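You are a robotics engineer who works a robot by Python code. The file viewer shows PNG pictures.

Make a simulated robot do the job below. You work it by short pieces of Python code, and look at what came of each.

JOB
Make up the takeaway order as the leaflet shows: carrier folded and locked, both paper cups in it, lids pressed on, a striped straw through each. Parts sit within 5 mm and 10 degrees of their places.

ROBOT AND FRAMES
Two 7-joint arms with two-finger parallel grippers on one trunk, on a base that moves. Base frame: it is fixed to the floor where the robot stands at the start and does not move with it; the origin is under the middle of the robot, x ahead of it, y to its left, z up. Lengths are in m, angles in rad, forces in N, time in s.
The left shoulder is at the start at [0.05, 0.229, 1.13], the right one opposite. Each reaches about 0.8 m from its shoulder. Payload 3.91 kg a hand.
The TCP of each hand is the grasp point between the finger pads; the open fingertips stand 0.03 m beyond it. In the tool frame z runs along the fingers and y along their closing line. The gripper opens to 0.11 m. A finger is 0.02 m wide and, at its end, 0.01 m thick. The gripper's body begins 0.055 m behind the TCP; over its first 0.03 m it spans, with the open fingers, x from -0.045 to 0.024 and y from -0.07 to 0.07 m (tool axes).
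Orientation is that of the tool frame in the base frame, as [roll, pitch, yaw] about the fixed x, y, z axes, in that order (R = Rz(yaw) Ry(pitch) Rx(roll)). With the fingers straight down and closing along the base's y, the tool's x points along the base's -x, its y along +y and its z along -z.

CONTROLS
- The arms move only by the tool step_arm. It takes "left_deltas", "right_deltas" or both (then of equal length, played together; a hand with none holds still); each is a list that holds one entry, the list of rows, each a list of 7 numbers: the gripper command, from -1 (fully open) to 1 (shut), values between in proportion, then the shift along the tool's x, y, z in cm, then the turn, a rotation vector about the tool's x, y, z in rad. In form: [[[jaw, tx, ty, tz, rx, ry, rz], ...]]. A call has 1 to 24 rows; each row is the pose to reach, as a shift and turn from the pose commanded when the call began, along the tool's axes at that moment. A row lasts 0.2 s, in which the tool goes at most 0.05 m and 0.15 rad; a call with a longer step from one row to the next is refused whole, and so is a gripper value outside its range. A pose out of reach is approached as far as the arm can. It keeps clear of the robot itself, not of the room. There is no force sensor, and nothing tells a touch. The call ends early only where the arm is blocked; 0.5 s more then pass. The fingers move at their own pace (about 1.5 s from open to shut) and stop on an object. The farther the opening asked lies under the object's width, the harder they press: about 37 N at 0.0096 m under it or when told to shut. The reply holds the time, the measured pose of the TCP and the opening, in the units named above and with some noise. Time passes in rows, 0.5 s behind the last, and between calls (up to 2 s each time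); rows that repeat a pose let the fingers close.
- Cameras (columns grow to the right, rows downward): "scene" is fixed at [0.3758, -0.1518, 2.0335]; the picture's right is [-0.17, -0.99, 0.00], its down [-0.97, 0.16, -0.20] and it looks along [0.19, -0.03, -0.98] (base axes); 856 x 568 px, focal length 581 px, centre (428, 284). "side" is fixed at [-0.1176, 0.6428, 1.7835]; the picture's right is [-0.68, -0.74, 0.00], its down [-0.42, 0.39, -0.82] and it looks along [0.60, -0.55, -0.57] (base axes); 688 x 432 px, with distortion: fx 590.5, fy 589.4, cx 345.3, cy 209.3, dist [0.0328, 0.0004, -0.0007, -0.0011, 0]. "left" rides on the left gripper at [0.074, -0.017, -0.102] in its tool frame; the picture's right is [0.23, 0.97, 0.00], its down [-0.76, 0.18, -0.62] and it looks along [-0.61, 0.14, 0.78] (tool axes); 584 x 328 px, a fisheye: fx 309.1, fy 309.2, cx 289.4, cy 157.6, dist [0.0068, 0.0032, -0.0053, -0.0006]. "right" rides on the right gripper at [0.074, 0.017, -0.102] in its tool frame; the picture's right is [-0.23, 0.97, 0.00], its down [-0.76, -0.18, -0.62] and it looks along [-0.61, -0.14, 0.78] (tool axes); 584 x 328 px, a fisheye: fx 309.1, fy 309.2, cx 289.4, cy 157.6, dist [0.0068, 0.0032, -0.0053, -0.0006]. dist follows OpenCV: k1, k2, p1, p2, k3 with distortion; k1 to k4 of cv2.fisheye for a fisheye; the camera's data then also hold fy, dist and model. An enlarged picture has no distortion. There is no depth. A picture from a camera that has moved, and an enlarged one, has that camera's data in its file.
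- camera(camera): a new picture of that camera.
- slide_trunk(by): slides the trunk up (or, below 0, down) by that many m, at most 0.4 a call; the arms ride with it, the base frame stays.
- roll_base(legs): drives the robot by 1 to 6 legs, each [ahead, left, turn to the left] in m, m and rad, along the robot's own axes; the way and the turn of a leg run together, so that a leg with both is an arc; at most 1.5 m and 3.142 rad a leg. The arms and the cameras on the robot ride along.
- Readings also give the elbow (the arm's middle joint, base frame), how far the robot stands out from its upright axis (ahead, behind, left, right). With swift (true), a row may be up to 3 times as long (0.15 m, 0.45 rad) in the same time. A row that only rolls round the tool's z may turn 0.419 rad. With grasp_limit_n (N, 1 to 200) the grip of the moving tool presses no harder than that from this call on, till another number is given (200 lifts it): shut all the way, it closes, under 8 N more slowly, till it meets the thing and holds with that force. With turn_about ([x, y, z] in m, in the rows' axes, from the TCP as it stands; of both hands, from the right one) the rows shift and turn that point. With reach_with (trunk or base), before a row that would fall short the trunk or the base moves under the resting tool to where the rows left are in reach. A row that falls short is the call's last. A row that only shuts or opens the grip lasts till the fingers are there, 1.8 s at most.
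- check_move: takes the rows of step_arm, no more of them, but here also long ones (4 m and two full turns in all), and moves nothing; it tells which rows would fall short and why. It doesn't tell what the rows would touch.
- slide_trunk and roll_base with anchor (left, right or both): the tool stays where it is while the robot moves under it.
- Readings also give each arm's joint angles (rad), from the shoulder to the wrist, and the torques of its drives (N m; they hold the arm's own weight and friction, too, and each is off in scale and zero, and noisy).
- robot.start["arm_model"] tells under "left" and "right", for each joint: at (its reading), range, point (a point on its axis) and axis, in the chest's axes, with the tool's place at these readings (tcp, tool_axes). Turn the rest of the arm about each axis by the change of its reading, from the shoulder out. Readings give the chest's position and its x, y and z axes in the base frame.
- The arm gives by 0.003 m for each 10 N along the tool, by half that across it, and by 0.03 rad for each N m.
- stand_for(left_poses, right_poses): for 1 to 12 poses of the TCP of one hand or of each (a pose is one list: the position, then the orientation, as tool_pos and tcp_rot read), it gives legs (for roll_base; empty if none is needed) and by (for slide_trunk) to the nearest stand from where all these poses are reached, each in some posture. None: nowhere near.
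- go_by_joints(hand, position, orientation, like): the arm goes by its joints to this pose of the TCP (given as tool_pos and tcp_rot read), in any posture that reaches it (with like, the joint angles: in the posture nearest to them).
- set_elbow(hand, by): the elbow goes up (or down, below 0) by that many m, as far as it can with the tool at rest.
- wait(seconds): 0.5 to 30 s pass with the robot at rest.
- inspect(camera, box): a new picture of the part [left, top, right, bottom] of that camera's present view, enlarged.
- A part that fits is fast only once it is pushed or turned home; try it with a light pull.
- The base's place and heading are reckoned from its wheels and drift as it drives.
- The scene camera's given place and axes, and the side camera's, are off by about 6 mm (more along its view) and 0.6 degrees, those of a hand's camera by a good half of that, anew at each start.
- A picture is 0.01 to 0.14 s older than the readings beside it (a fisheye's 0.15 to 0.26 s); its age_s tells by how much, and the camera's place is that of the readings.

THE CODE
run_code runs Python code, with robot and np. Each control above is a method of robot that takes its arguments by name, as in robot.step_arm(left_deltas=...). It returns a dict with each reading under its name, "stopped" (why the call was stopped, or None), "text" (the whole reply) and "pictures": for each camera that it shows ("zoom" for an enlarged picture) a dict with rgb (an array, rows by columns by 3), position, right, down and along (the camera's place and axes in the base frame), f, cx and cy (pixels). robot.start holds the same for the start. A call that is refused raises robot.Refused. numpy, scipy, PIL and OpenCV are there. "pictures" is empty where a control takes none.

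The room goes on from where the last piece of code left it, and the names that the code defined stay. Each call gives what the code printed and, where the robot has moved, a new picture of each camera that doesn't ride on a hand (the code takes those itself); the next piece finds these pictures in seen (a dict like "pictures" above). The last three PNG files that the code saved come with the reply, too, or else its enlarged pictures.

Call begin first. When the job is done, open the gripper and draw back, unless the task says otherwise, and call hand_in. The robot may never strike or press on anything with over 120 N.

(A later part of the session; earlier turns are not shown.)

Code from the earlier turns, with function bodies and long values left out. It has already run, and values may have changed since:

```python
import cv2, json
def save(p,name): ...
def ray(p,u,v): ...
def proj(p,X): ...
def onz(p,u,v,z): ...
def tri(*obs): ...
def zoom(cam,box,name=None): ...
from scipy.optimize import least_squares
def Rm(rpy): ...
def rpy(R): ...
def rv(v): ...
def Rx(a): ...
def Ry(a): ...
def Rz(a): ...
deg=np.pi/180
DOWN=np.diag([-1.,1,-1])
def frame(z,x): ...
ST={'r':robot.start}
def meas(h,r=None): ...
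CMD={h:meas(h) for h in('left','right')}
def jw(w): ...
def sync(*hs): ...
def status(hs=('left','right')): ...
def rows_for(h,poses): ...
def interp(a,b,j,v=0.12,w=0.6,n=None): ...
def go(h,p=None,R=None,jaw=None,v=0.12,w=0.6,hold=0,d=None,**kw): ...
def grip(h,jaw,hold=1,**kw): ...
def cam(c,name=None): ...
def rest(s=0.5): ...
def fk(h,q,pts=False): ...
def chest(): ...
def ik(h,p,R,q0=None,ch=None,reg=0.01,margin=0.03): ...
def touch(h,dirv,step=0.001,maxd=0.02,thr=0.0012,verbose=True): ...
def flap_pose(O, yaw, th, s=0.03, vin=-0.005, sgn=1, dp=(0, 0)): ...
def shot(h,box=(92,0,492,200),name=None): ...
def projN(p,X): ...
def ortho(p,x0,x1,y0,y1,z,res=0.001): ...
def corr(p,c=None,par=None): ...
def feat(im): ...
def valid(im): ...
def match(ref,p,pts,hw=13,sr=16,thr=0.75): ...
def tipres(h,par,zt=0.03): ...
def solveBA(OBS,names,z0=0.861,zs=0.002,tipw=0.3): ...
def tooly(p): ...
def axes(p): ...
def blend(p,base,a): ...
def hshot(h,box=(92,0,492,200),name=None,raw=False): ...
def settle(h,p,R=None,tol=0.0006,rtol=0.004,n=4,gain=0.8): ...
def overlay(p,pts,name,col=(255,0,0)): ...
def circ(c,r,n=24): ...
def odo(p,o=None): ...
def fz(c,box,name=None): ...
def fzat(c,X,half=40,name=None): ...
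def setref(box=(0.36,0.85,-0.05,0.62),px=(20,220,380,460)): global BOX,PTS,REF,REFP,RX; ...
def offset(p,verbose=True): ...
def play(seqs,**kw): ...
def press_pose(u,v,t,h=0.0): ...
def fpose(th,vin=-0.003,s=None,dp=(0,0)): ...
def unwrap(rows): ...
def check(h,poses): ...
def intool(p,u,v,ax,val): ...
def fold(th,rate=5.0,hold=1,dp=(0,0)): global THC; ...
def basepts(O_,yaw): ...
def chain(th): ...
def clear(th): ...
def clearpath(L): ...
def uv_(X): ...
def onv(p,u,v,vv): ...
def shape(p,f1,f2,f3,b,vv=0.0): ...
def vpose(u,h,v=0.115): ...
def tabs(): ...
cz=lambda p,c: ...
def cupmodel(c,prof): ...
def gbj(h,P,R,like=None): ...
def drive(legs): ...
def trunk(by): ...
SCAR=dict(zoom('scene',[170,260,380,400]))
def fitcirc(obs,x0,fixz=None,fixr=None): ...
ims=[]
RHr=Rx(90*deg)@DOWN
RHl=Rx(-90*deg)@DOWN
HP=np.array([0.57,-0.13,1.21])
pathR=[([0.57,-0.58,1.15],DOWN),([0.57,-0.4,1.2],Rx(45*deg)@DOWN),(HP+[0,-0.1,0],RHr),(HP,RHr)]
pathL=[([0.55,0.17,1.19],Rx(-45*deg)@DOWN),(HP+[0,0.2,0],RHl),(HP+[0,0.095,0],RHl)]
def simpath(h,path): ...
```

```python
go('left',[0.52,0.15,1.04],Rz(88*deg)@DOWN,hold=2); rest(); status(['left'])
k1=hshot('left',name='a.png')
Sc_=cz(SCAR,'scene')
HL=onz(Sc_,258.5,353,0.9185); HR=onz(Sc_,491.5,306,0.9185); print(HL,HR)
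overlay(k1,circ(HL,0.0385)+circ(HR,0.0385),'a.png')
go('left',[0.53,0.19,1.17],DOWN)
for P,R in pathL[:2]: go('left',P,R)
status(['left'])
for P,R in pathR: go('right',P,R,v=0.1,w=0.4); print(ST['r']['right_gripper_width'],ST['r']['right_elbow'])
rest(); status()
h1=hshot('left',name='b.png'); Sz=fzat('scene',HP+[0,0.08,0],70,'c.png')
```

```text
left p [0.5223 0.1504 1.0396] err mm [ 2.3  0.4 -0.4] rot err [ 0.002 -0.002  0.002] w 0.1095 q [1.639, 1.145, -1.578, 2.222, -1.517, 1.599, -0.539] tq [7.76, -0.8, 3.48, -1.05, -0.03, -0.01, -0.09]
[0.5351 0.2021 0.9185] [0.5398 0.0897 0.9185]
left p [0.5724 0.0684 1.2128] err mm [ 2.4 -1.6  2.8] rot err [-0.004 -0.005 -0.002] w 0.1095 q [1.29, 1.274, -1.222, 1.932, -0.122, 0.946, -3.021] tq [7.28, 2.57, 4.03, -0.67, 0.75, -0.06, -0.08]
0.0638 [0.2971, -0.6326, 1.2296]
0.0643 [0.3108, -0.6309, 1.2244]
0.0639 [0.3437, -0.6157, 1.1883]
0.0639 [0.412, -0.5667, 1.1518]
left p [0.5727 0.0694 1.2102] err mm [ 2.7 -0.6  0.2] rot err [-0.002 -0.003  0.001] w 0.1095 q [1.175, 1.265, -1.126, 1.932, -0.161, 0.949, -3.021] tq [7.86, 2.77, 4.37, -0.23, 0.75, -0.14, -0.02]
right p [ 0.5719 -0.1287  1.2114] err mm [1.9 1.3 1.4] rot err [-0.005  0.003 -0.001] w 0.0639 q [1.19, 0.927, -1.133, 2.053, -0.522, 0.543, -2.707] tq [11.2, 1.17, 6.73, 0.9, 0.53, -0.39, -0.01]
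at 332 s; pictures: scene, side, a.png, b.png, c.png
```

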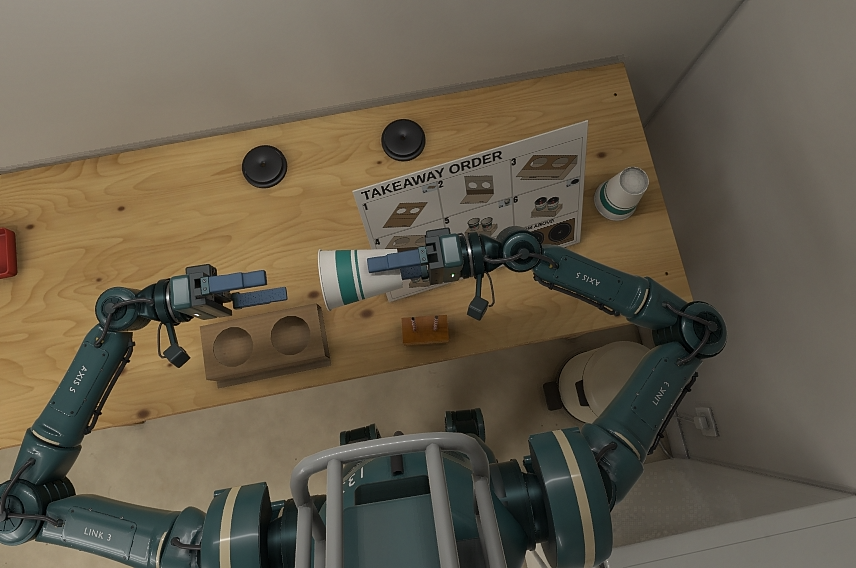

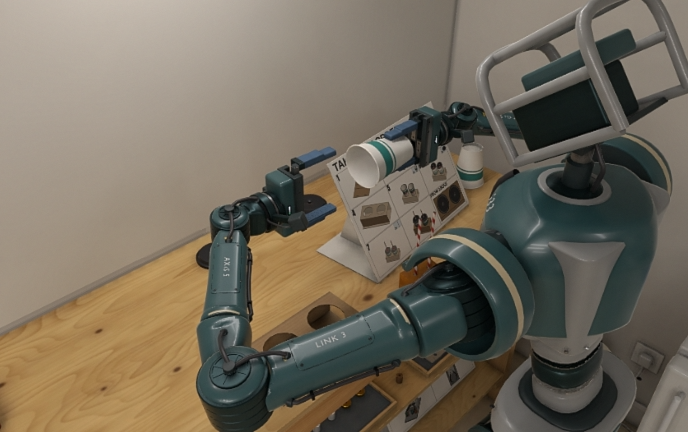

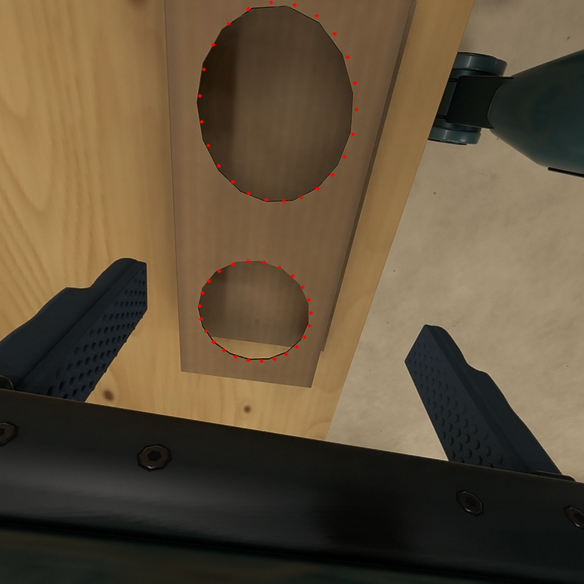

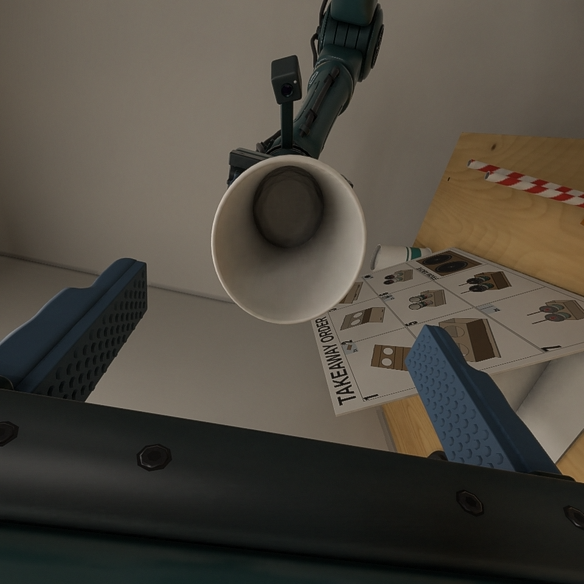

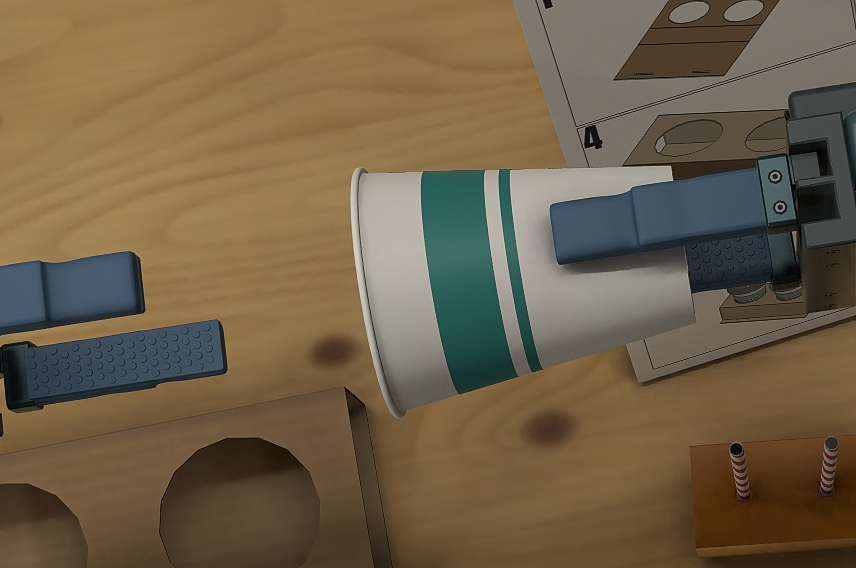

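```python
def circ3(c,n,r,N=360):
    n=np.array(n,float);n/=np.linalg.norm(n); a=np.cross(n,[1,0,0] if abs(n[0])<0.9 else [0,1,0]);a/=np.linalg.norm(a);b=np.cross(n,a)
    t=np.linspace(0,2*np.pi,N,endpoint=False); return np.array(c)+r*(np.outer(np.cos(t),a)+np.outer(np.sin(t),b))
def pdist(poly,q):
    A=poly;B=np.roll(poly,-1,0);d=B-A;t=np.clip(((q-A)*d).sum(1)/((d*d).sum(1)+1e-12),0,1);e=A+d*t[:,None]-q;i=(e*e).sum(1).argmin()
    return np.linalg.norm(e[i])*np.sign(d[i,0]*e[i,1]-d[i,1]*e[i,0])
def fit3(obs,c0,n0,r0,rs=0.002,ns=0.1):
    n0=np.array(n0,float); B=frame(n0,[1,0.1,0.1])
    def un(x): return np.array(c0)+x[:3],n0+B[:,:2]@x[3:5],r0+x[5]
    def f(x):
        c,n,r=un(x); P=circ3(c,n,r,180); out=[]
        for p,L in obs:
            poly=projN(p,P); s=np.linalg.norm(c-p['position'])/p['f']*1000
            out+=[pdist(poly,np.array(q,float))*s/0.3 for q in L]
        return np.r_[out,x[3:5]/ns,x[5]/rs]
    s=least_squares(f,np.zeros(6),x_scale=[.01,.01,.01,.1,.1,.01],loss='soft_l1'); c,n,r=un(s.x)
    return c,n/np.linalg.norm(n),r,(np.abs(s.fun[:-3]).max()*0.3).round(2)
def edgepts(p,c,n,r,N=40,w=7,sign=None,skip=None,thr=4):
    # radial search for the strongest edge near the projected circle
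    g=cv2.GaussianBlur(np.asarray(p['rgb']).astype(np.float32).mean(2),(0,0),0.8); P=projN(p,circ3(c,n,r,N)); c2=P.mean(0); out=[]
    for i,q in enumerate(P):
        t=P[(i+1)%N]-P[i-1]; nn=np.array([t[1],-t[0]]); nn/=np.linalg.norm(nn); nn*=np.sign(nn@(q-c2))
        s=np.arange(-w,w+.01,0.25); X=(q+np.outer(s,nn)).astype(np.float32)
        if X.min()<1 or X[:,0].max()>g.shape[1]-2 or X[:,1].max()>g.shape[0]-2: continue
        v=cv2.remap(g,X[:,0][None],X[:,1][None],cv2.INTER_LINEAR)[0]; d=np.gradient(v)*4
        d=np.abs(d) if sign is None else d*sign; k=d.argmax()
        if d[k]>thr and 0<k<len(s)-1 and not(skip and skip(X[k])): out.append(tuple(X[k]))
    return out
rc,rn,rr_,e=fit3([(h1,[(290,155),(211,245),(286,324),(366,232),(232,186),(345,176),(233,302),(345,297)]),(Sz,[(361,167),(399,418),(355,205),(362,280),(382,370)])],HP+[0,0.103,0],[0,1,0],0.046)
print(rc,rn,rr_,e)
tp,tR=meas('right'); print('in right tool',tR.T@(rc-tp))
overlay(h1,circ3(rc,rn,rr_,30),'b.png'); overlay(Sz,circ3(rc,rn,rr_,30),'c.png');
```

```text
[ 0.5709 -0.0336  1.2099] [-0.0087  0.9998 -0.0169] 0.04604145432687492 3.55
in right tool [ 0.001  -0.001   0.0951]
at 332 s; pictures: b.png, c.png
```

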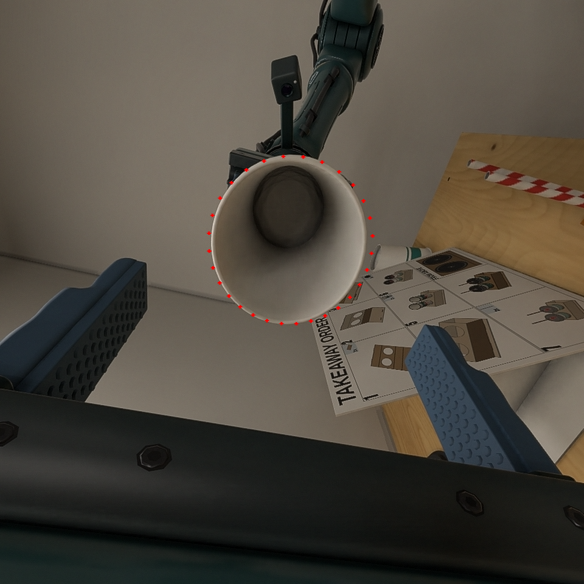

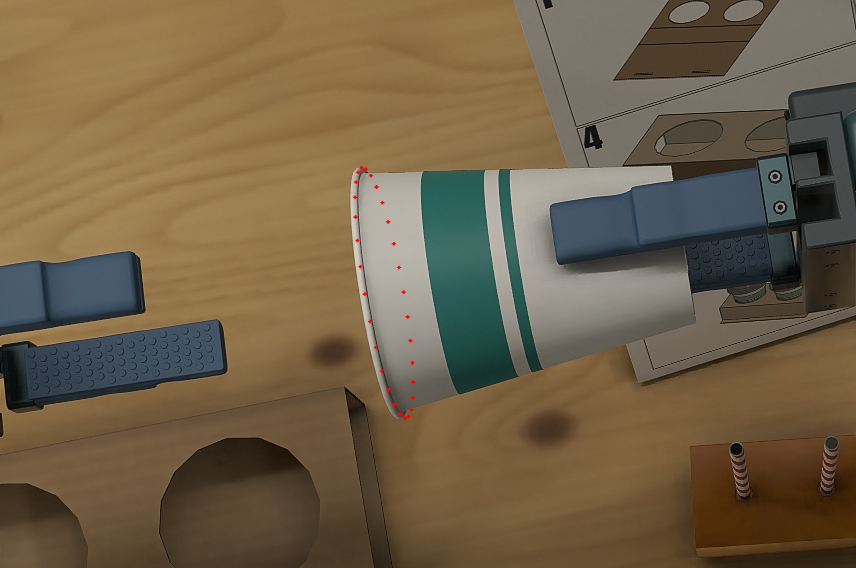

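```python
T=np.array([0.5712,-0.027,1.2115])
go('left',T+[0,0.045,0],RHl,v=0.06,hold=1); print(settle('left',T+[0,0.045,0],RHl,n=2))
go('left',d=[0,-0.045,0],v=0.03,hold=2); status(['left']); rest()
h2=hshot('left',name='b.png'); Sz=fzat('scene',HP+[0,0.08,0],60,'c.png')
```

```text
[ 1.4 -0.9  0.2]
left p [ 0.5709 -0.0273  1.2119] err mm [-0.1 -0.6  0.7] rot err [ 0.004  0.002 -0.004] w 0.1095 q [1.049, 0.997, -0.965, 2.025, -0.501, 0.705, -2.733] tq [9.18, 2.07, 3.96, 0.66, 0.53, -0.44, -0.03]
at 338 s; pictures: scene, side, b.png, c.png
```

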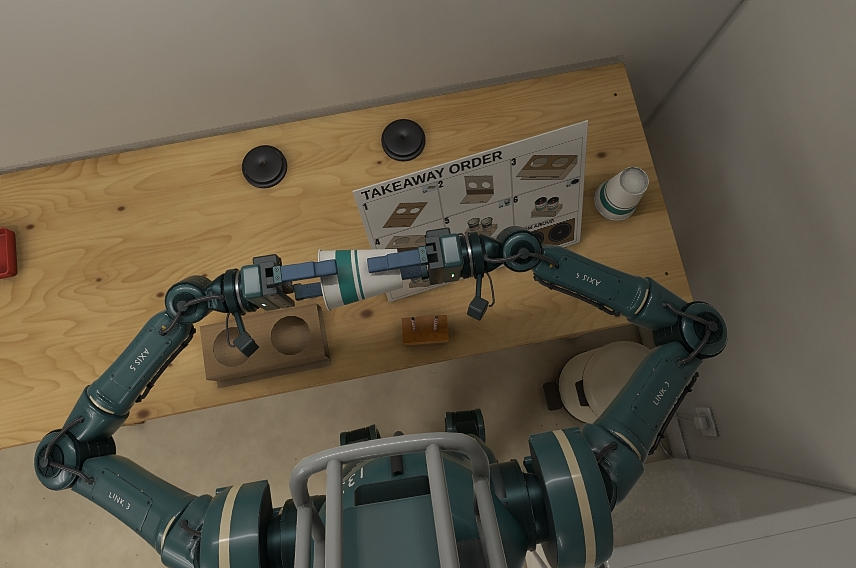

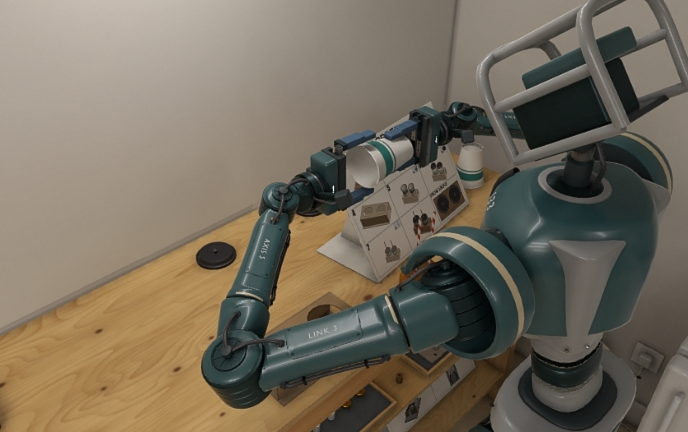

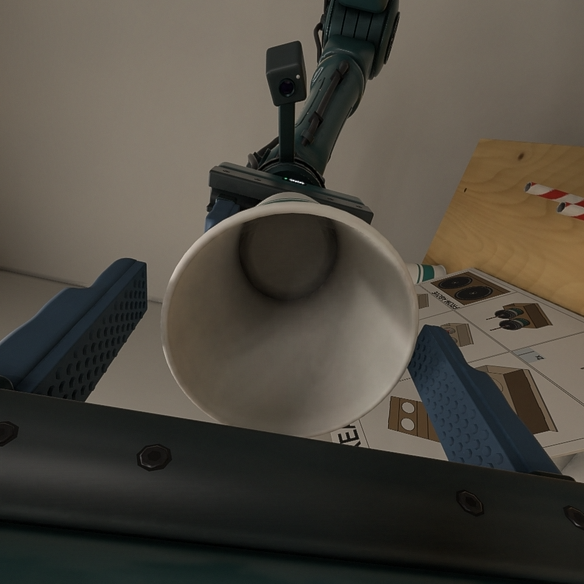

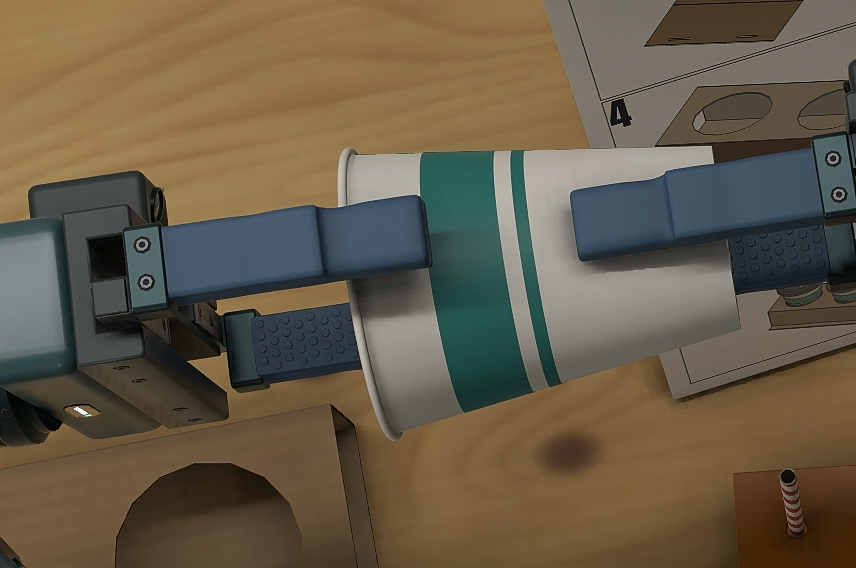

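```python
L2=[(292,201),(161,325),(418,318),(195,243),(385,243),(185,390),(395,390),(225,424),(345,429)]
L1_=[(290,155),(211,245),(286,324),(366,232)]
rc,rn,rr_,e=fit3([(h1,L1_),(h2,L2)],rc,[0,1,0],0.0445)
ob=[(h1,edgepts(h1,rc,rn,rr_,w=4,sign=-1)),(h2,edgepts(h2,rc,rn,rr_,w=4,sign=-1,skip=lambda q:q[1]>400))]
rc,rn,rr_,e=fit3(ob,rc,rn,rr_); print(rc,rn,rr_,e,[len(o[1]) for o in ob])
tp,tR=meas('left'); loc=tR.T@(rc-tp); print('in left tool',loc)
overlay(h2,circ3(rc,rn,rr_,30),'b.png')
if np.abs(loc[:2]).max()<0.006:
    go('left',d=tR@np.array([loc[0],loc[1],0]),hold=2); status(['left'])
    grip('left',jw(0.097),hold=1)
    print(grip('left',1.0,hold=10,grasp_limit_n=6)); status()
```

```text
[ 0.5686 -0.0339  1.2111] [-0.222   0.9748 -0.0201] 0.04403402369054523 1.81 [40, 22]
in left tool [0.0023 0.0009 0.0066]
left p [ 0.5692 -0.0269  1.2101] err mm [ 0.5 -0.2 -0.2] rot err [ 0.004  0.004 -0.003] w 0.1095 q [1.04, 1.004, -0.963, 2.035, -0.499, 0.7, -2.737] tq [9.53, 2.6, 4.12, 0.47, 0.51, -0.38, 0.01]
0.0795
left p [ 0.5692 -0.0268  1.2104] err mm [ 0.5 -0.1  0.1] rot err [ 0.001 -0.004 -0.001] w 0.0795 q [1.035, 1.004, -0.956, 2.035, -0.499, 0.702, -2.747] tq [9.08, 2.54, 4.11, 0.49, 0.54, -0.37, -0.04]
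right p [ 0.572  -0.1287  1.2113] err mm [2.  1.3 1.3] rot err [ 0.002 -0.001  0.001] w 0.0594 q [1.173, 0.927, -1.126, 2.053, -0.52, 0.543, -2.723] tq [10.52, 1.68, 6.2, 1.03, 0.5, -0.36, -0.01]
at 342 s; pictures: scene, side, b.png
```

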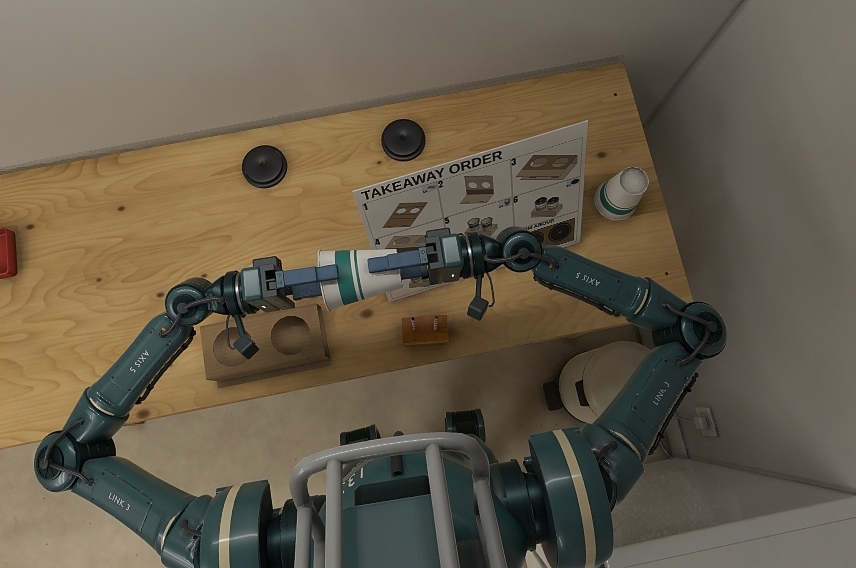

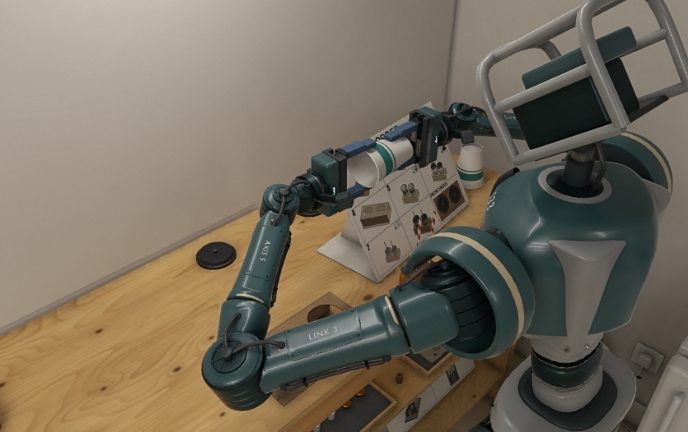

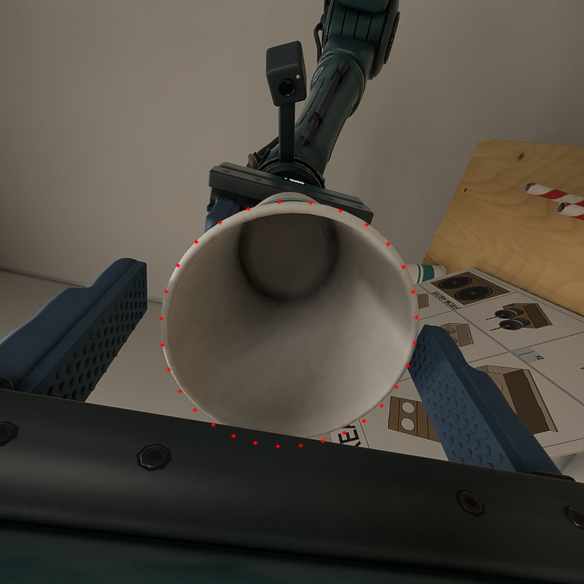

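```python
h3=hshot('left')
print(grip('left',1.0,hold=4,grasp_limit_n=2.5)); print(ST['r']['right_gripper_width'])
print(grip('right',1.0,hold=4,grasp_limit_n=2.5)); print(ST['r']['left_gripper_width']); rest()
h4=hshot('left'); r4=hshot('right')
save({'rgb':np.hstack([h3['rgb'],h4['rgb'],r4['rgb']])},'a.png')
```

```text
0.0795
0.0594
0.0594
0.0795
at 345 s; pictures: scene, side, a.png
```

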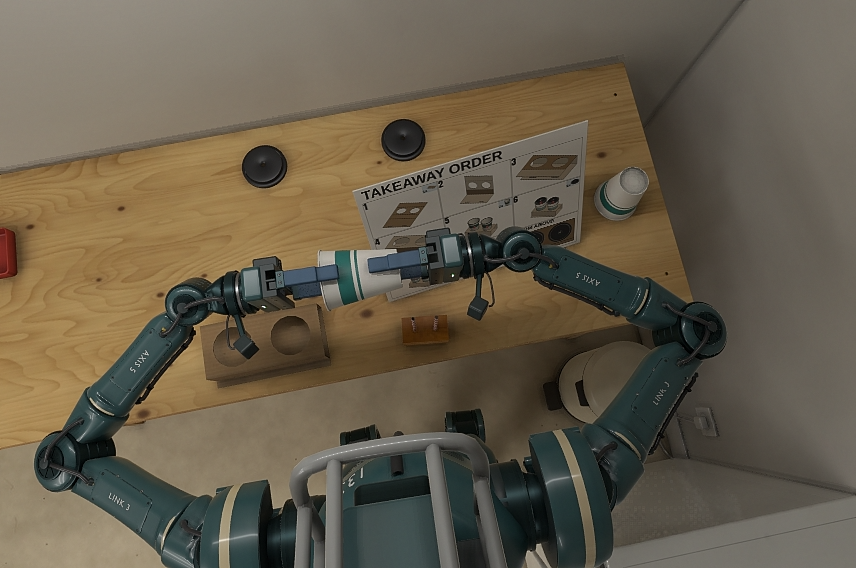

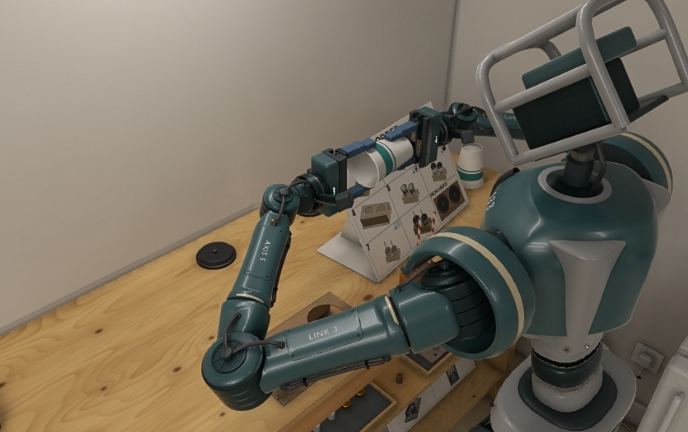

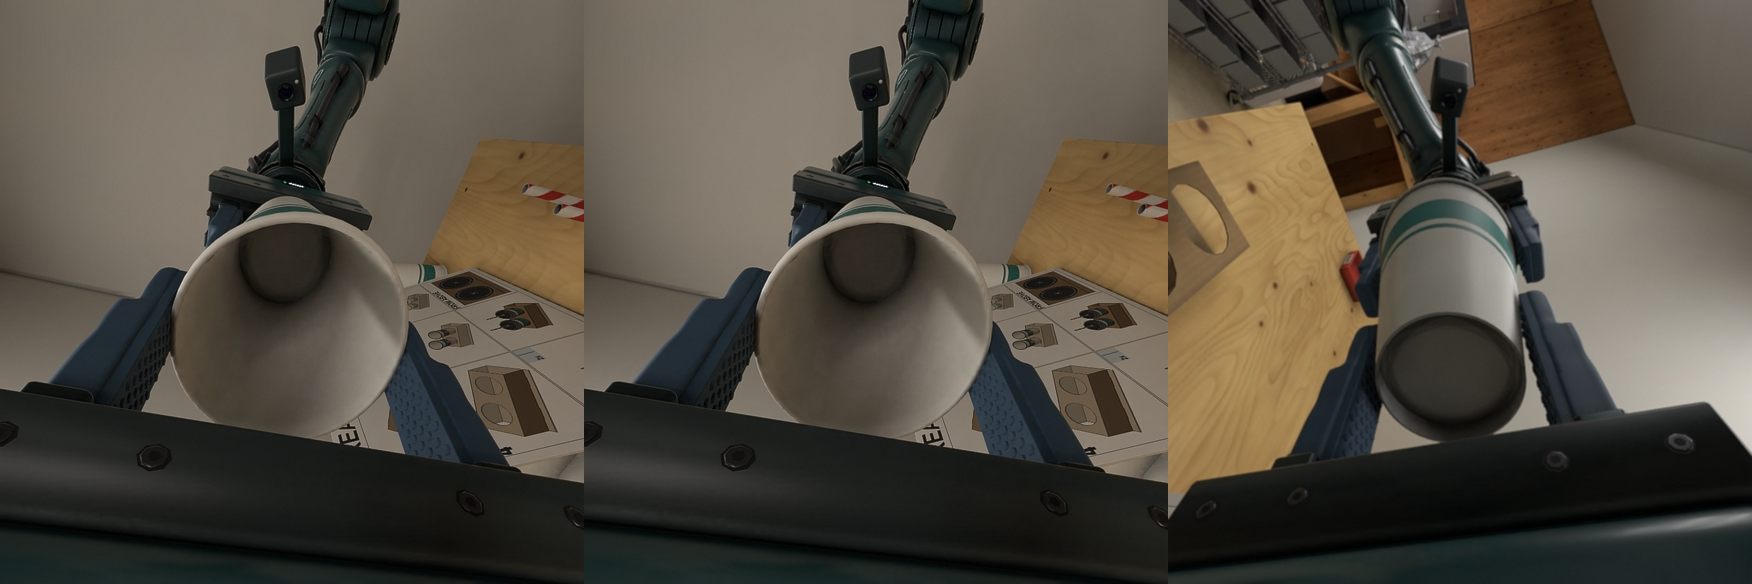

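```python
ims=[]
for w in (0.084,0.095):
    print(grip('left',jw(w),hold=4),ST['r']['right_gripper_width']); rest(); h5=hshot('left'); ims.append(h5['rgb'])
save({'rgb':np.hstack([h2['rgb']]+ims)},'a.png')
```

```text
0.0844 0.0609
0.0953 0.0613
at 349 s; pictures: scene, side, a.png
```

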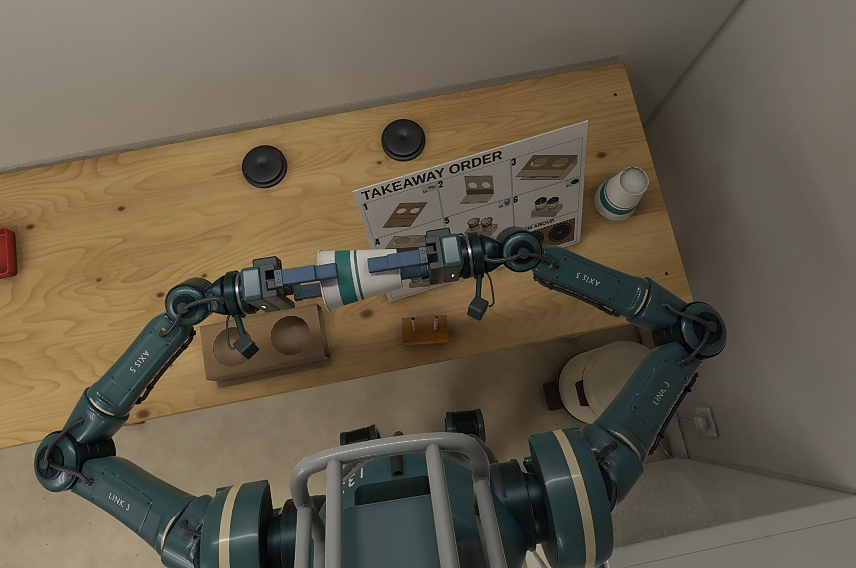

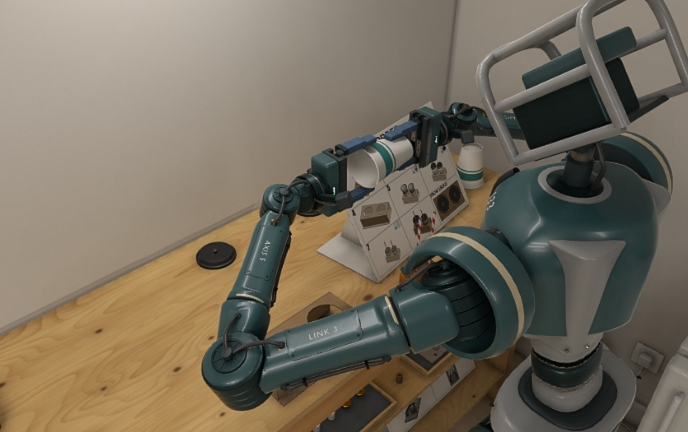

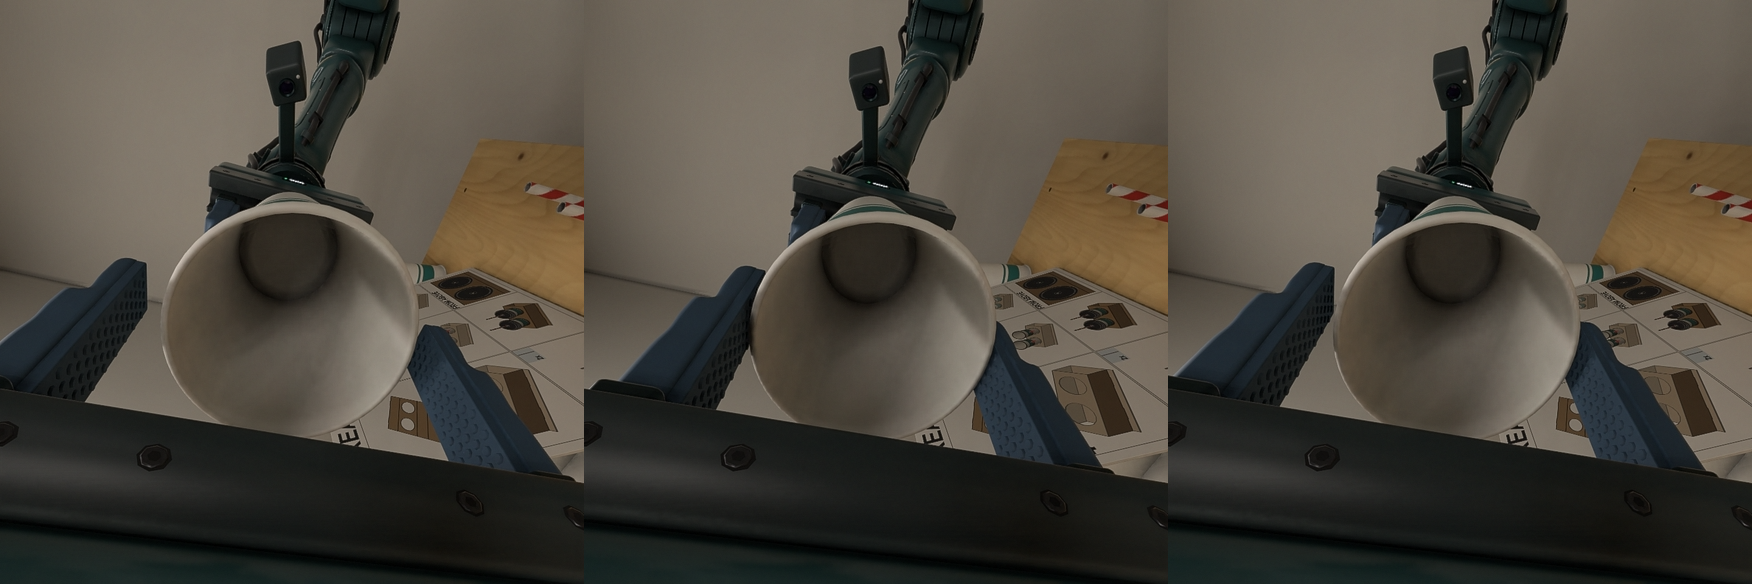

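```python
print(grip('left',1.0,hold=12,grasp_limit_n=3),ST['r']['right_gripper_width'])
print(grip('right',jw(0.068),hold=3),ST['r']['left_gripper_width'])
print(grip('right',jw(0.085),hold=3),ST['r']['left_gripper_width']); rest(); h6=hshot('left')
go('right',d=[0,-0.09,0],v=0.06,hold=1); rest(); print(ST['r']['left_gripper_width'])
h7=hshot('left'); r7=hshot('right')
save({'rgb':np.hstack([h6['rgb'],h7['rgb'],r7['rgb']])},'a.png'); Sz=fzat('scene',HP+[0,0.06,0],60,'c.png')
```

```text
0.0808 0.0605
0.0687 0.0813
0.0854 0.0816
0.0816
at 358 s; pictures: scene, side, a.png, c.png
```

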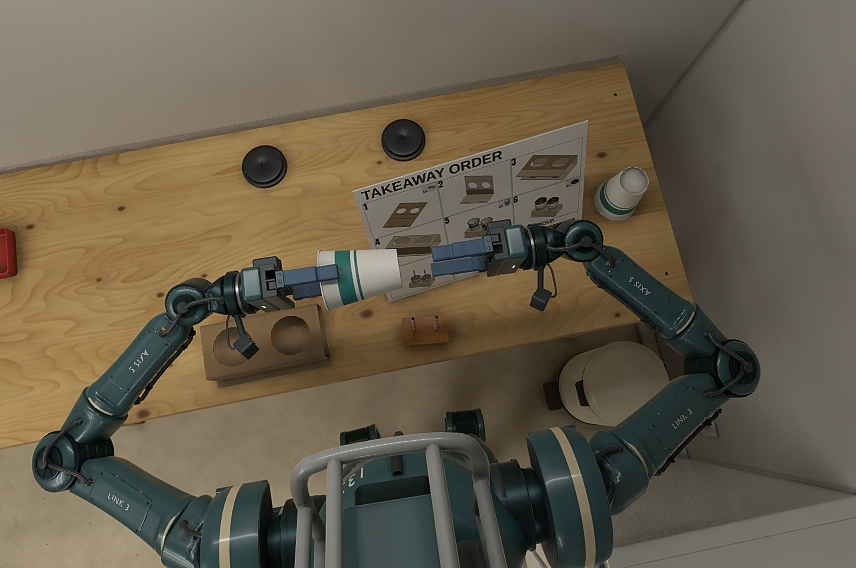

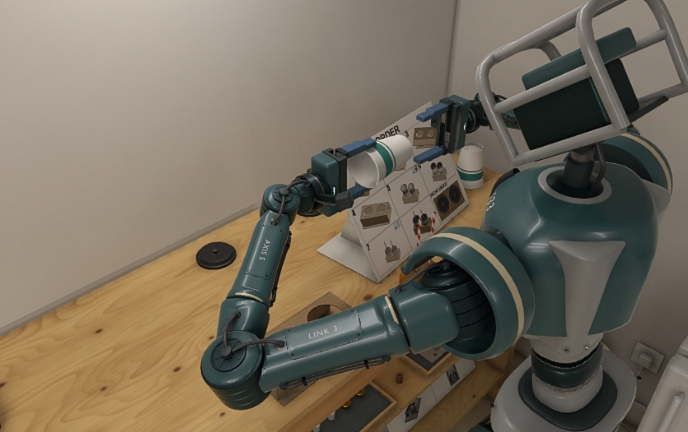

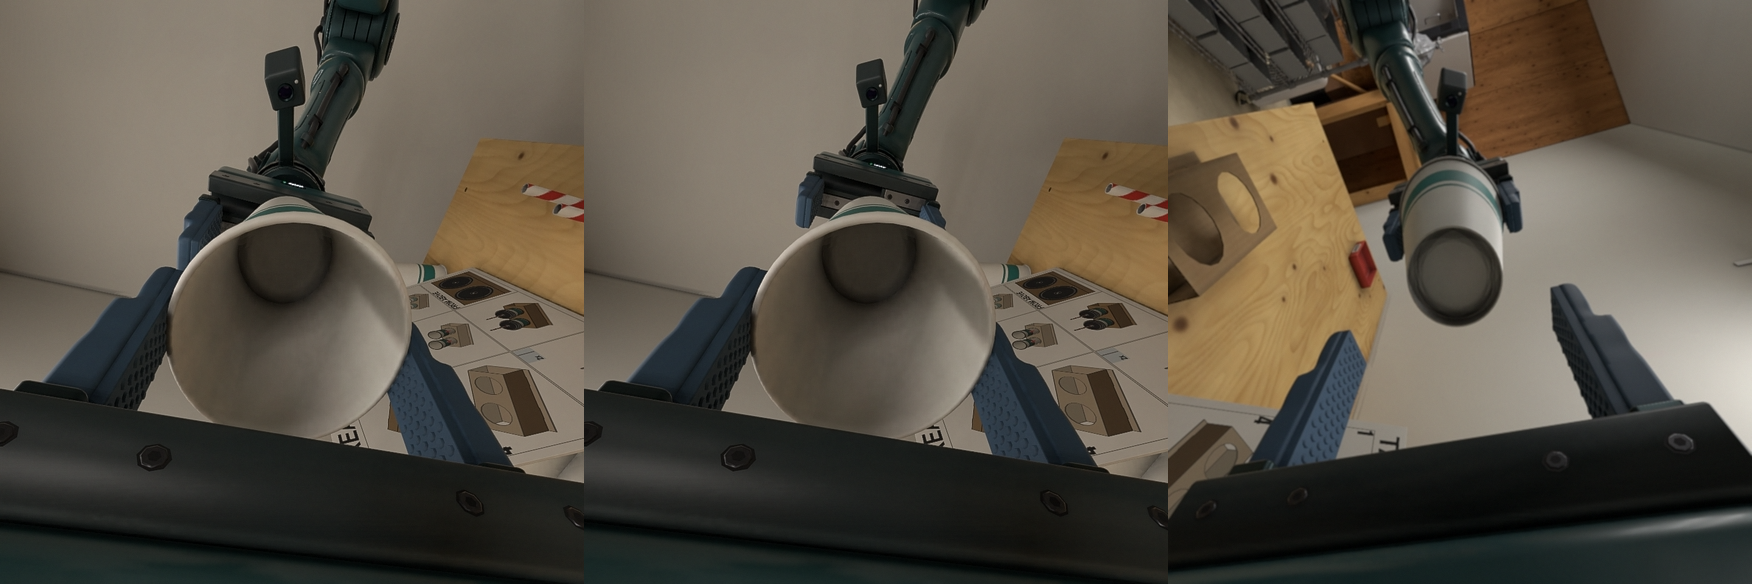

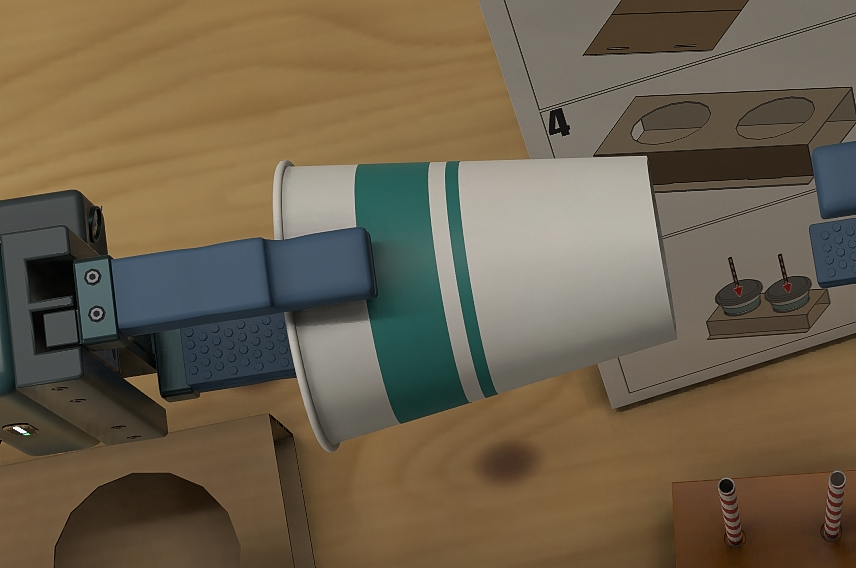

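```python
R88=Rz(90*deg)@DOWN
pathP=[([0.56,0.1,1.18],Rx(-50*deg)@DOWN),([0.54,0.19,1.13],DOWN),([HL[0],HL[1],1.06],R88)]
print(check('left',pathP+[([HL[0],HL[1],0.978],R88)]))
for P,R in pathP: go('left',P,R,v=0.08,w=0.4); print(ST['r']['left_gripper_width'])
print(settle('left',*pathP[-1],n=2)); rest(); status(['left'])
h8=hshot('left',name='a.png'); Dz=fzat('side',[HL[0],HL[1],0.98],60,'b.png'); r8=hshot('right',(250,0,584,200),name='c.png')
```

```text
every row is in reach
0.0816
0.0816
0.0816
[-0.5996  1.7223  0.2   ]
left p [0.5358 0.2003 1.0598] err mm [ 0.9 -2.7  1.2] rot err [ 0.002 -0.004 -0.003] w 0.0816 q [1.442, 1.255, -1.332, 2.14, -1.545, 1.688, -0.705] tq [7.77, 0.48, 3.61, -1.08, -0.03, -0.01, -0.04]
at 370 s; pictures: scene, side, a.png, b.png, c.png
```

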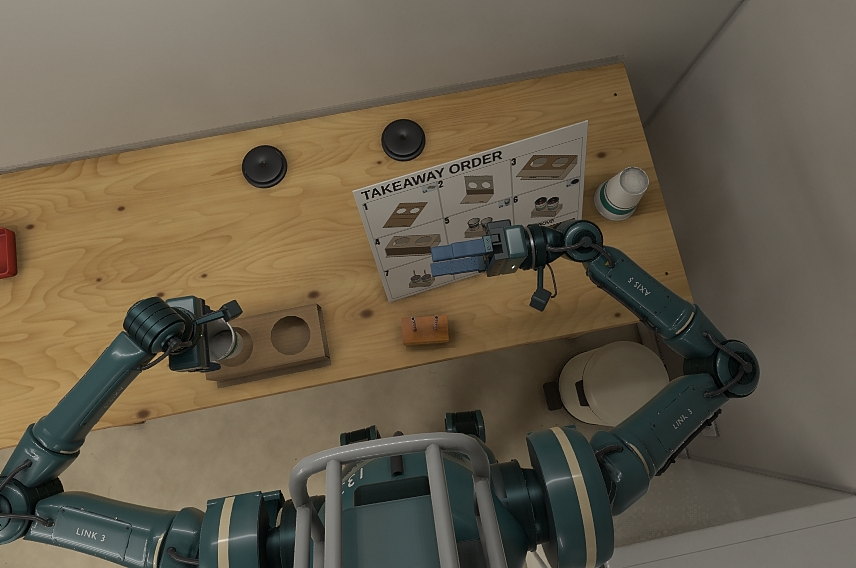

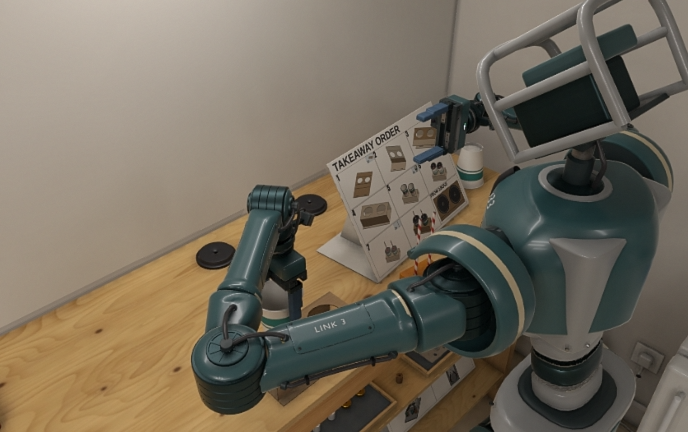

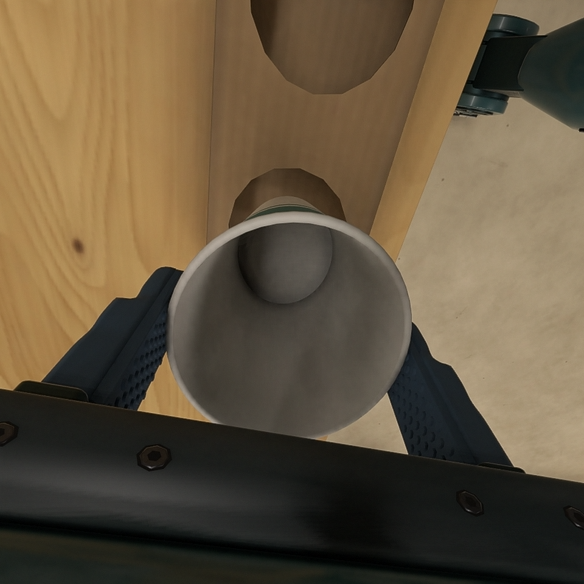

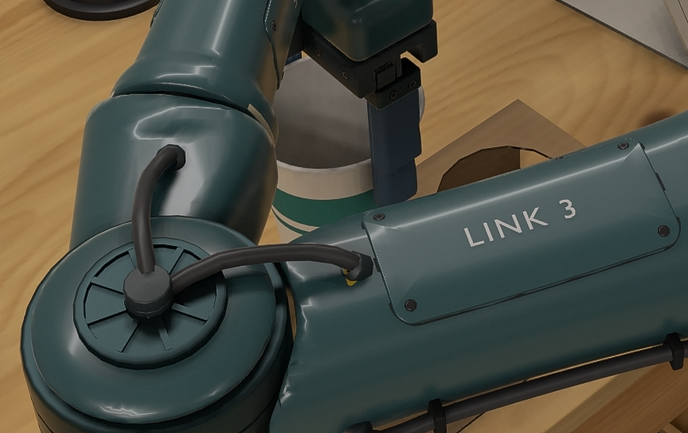

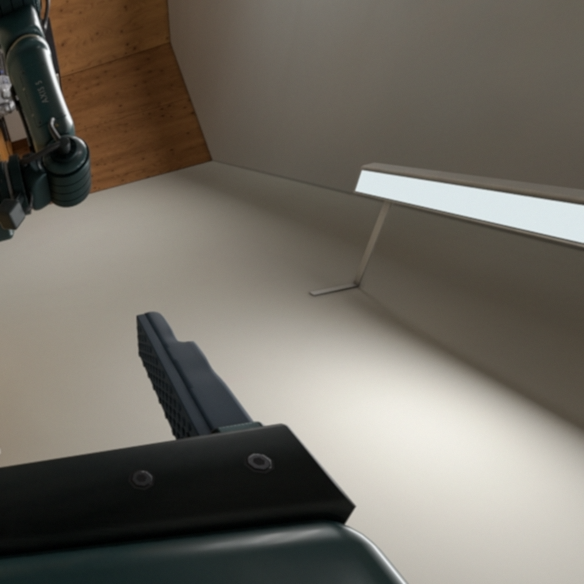

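```python
tp,tR=meas('left')
c_,e=fitcirc([(h8,[(238,255),(333,258),(287,305),(252,288),(321,290)])],[HL[0],HL[1],0.95,0.028],fixz=tp[2]-0.108); print('floor',c_,e,c_[:2]-tp[:2])
print('outer ring near pt',onz(h8,285,196,tp[2]-0.116)[:2]-tp[:2])
c2_,e=fitcirc([(h8,[(290,210),(167,330),(411,322),(200,250),(381,250),(190,396),(390,392)])],[HL[0],HL[1],1.05,0.043],fixz=tp[2]-0.006); print('rim',c2_,e,c2_[:2]-tp[:2])
overlay(h8,circ(HL,0.0385)+circ(HR,0.0385),'a.png');
```

```text
floor [0.5359 0.2068 0.9518 0.0279] 0.9 [0.0001 0.0065]
outer ring near pt [ 0.0083 -0.0256]
rim [0.5359 0.201  1.0538 0.0433] 1.82 [0.0001 0.0007]
at 370 s; pictures: a.png
```

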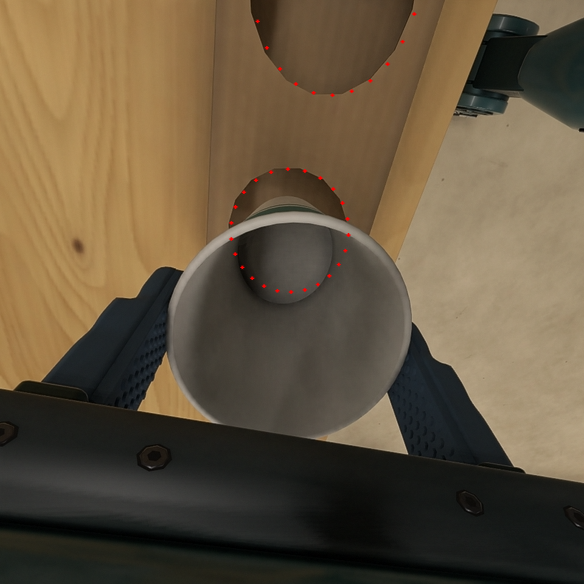

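```python
RP=Rx(-0.028)@R88; T=np.array([HL[0],HL[1]-0.0005,1.0])
go('left',T+[0,0,0.045],RP,v=0.04,hold=1); status(['left'])
go('left',T,RP,v=0.04,hold=1); print(settle('left',T,RP,n=2)); status(['left']); h9=hshot('left')
go('left',d=[0,0,-0.018],v=0.015,hold=1); status(['left']); h10=hshot('left')
go('left',d=[0,0,-0.005],v=0.008,hold=2); status(['left']); h11=hshot('left')
save({'rgb':np.hstack([h9['rgb'],h10['rgb'],h11['rgb']])},'a.png')
```

```text
left p [0.5359 0.201  1.0472] err mm [ 0.8 -0.6  2.2] rot err [ 0.006  0.002 -0.004] w 0.0816 q [1.41, 1.265, -1.342, 2.136, -1.553, 1.646, -0.721] tq [7.45, 1.33, 3.65, -0.5, -0.11, -0.14, 0.0]
[ 0.9004 -0.0777 -0.7   ]
left p [0.5342 0.2017 1.0007] err mm [-0.2  0.8  1.3] rot err [-0.001 -0.002 -0.006] w 0.0816 q [1.307, 1.276, -1.393, 2.136, -1.658, 1.522, -0.731] tq [6.98, 2.2, 3.86, -0.07, -0.1, -0.14, -0.08]
left p [0.5345 0.2015 0.9821] err mm [0.1 0.6 0.7] rot err [-0.002 -0.004 -0.005] w 0.0816 q [1.271, 1.269, -1.41, 2.128, -1.696, 1.482, -0.731] tq [7.04, 2.28, 3.67, 0.33, -0.08, -0.15, -0.07]
left p [0.535  0.2003 0.9774] err mm [ 0.6 -0.6  1. ] rot err [-0.002 -0.004 -0.005] w 0.0816 q [1.262, 1.267, -1.415, 2.126, -1.705, 1.473, -0.731] tq [7.37, 1.96, 3.67, 0.26, -0.02, -0.05, -0.04]
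at 376 s; pictures: scene, side, a.png
```

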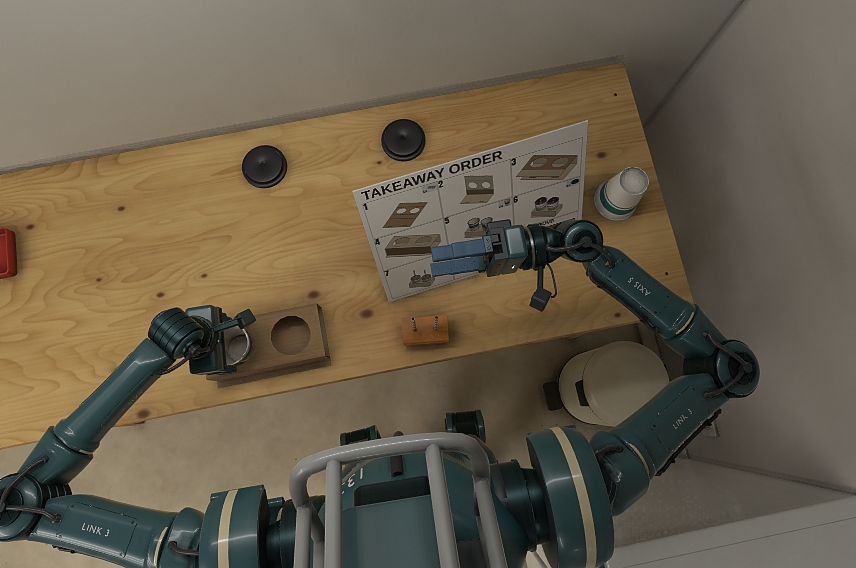

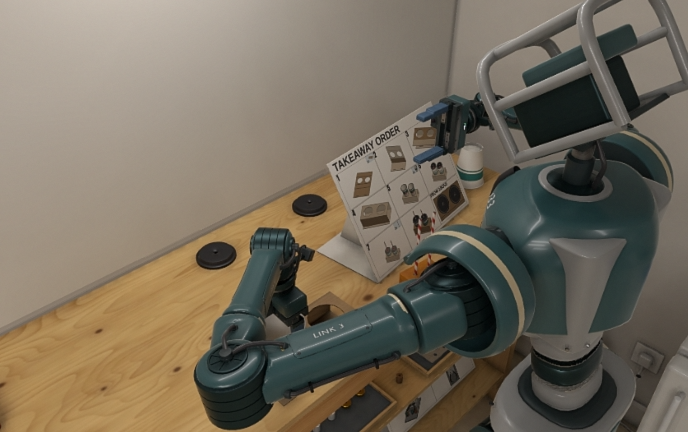

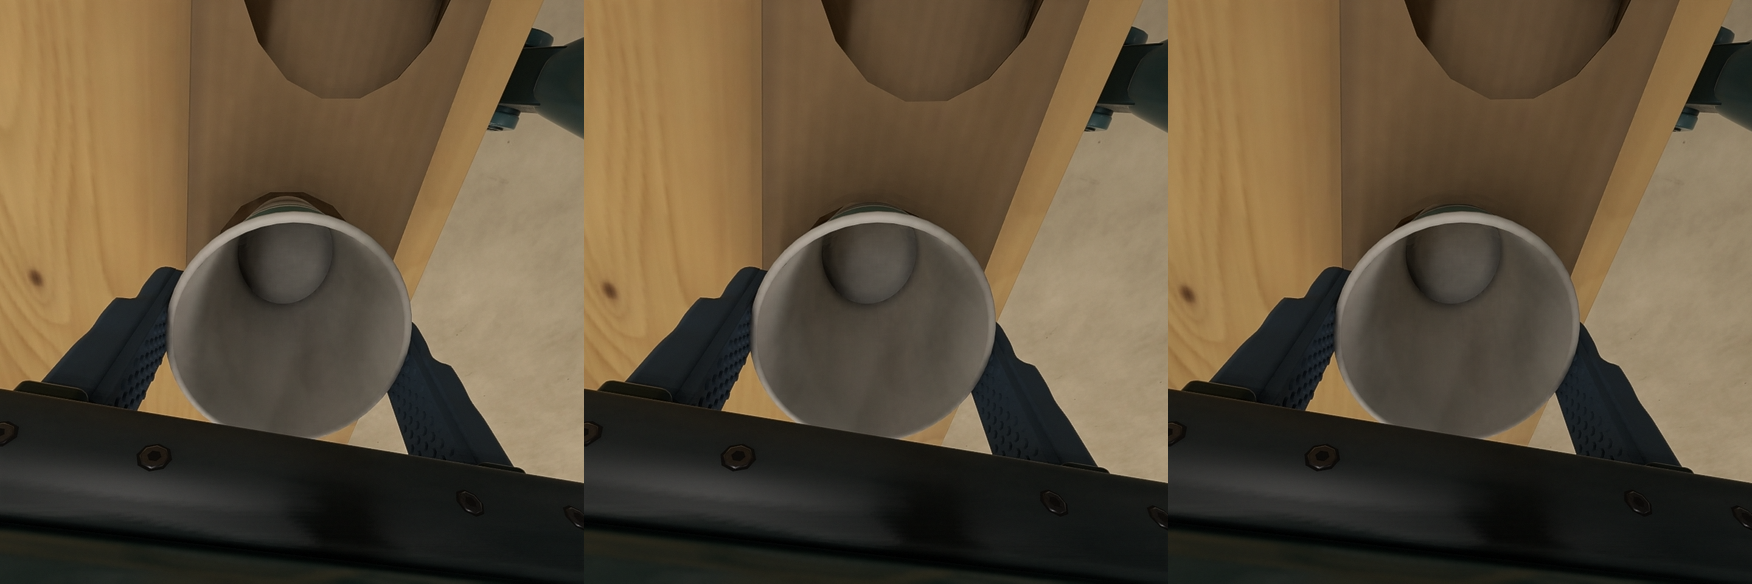

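```python
go('left',d=[0,0,-0.002],v=0.008,hold=2); status(['left']); h10=hshot('left')
grip('left',jw(0.093),hold=3); grip('left',jw(0.105),hold=2); rest(); h11=hshot('left')
go('left',d=[0,0,0.06],v=0.05,hold=1); rest(); h12=hshot('left')
go('left',[0.53,0.19,1.17],DOWN,jaw=-1)
for P,R in pathL[:2]: go('left',P,R)
save({'rgb':np.hstack([h10['rgb'],h11['rgb'],h12['rgb']])},'a.png')
Sz=fzat('scene',[0.537,0.15,0.93],50,'b.png')
```

```text
left p [0.5351 0.2012 0.9767] err mm [0.7 0.3 2.3] rot err [-0.002 -0.002 -0.005] w 0.0816 q [1.258, 1.264, -1.417, 2.121, -1.709, 1.471, -0.733] tq [7.37, 1.79, 3.4, -0.04, -0.07, -0.13, -0.04]
at 390 s; pictures: scene, side, a.png, b.png
```

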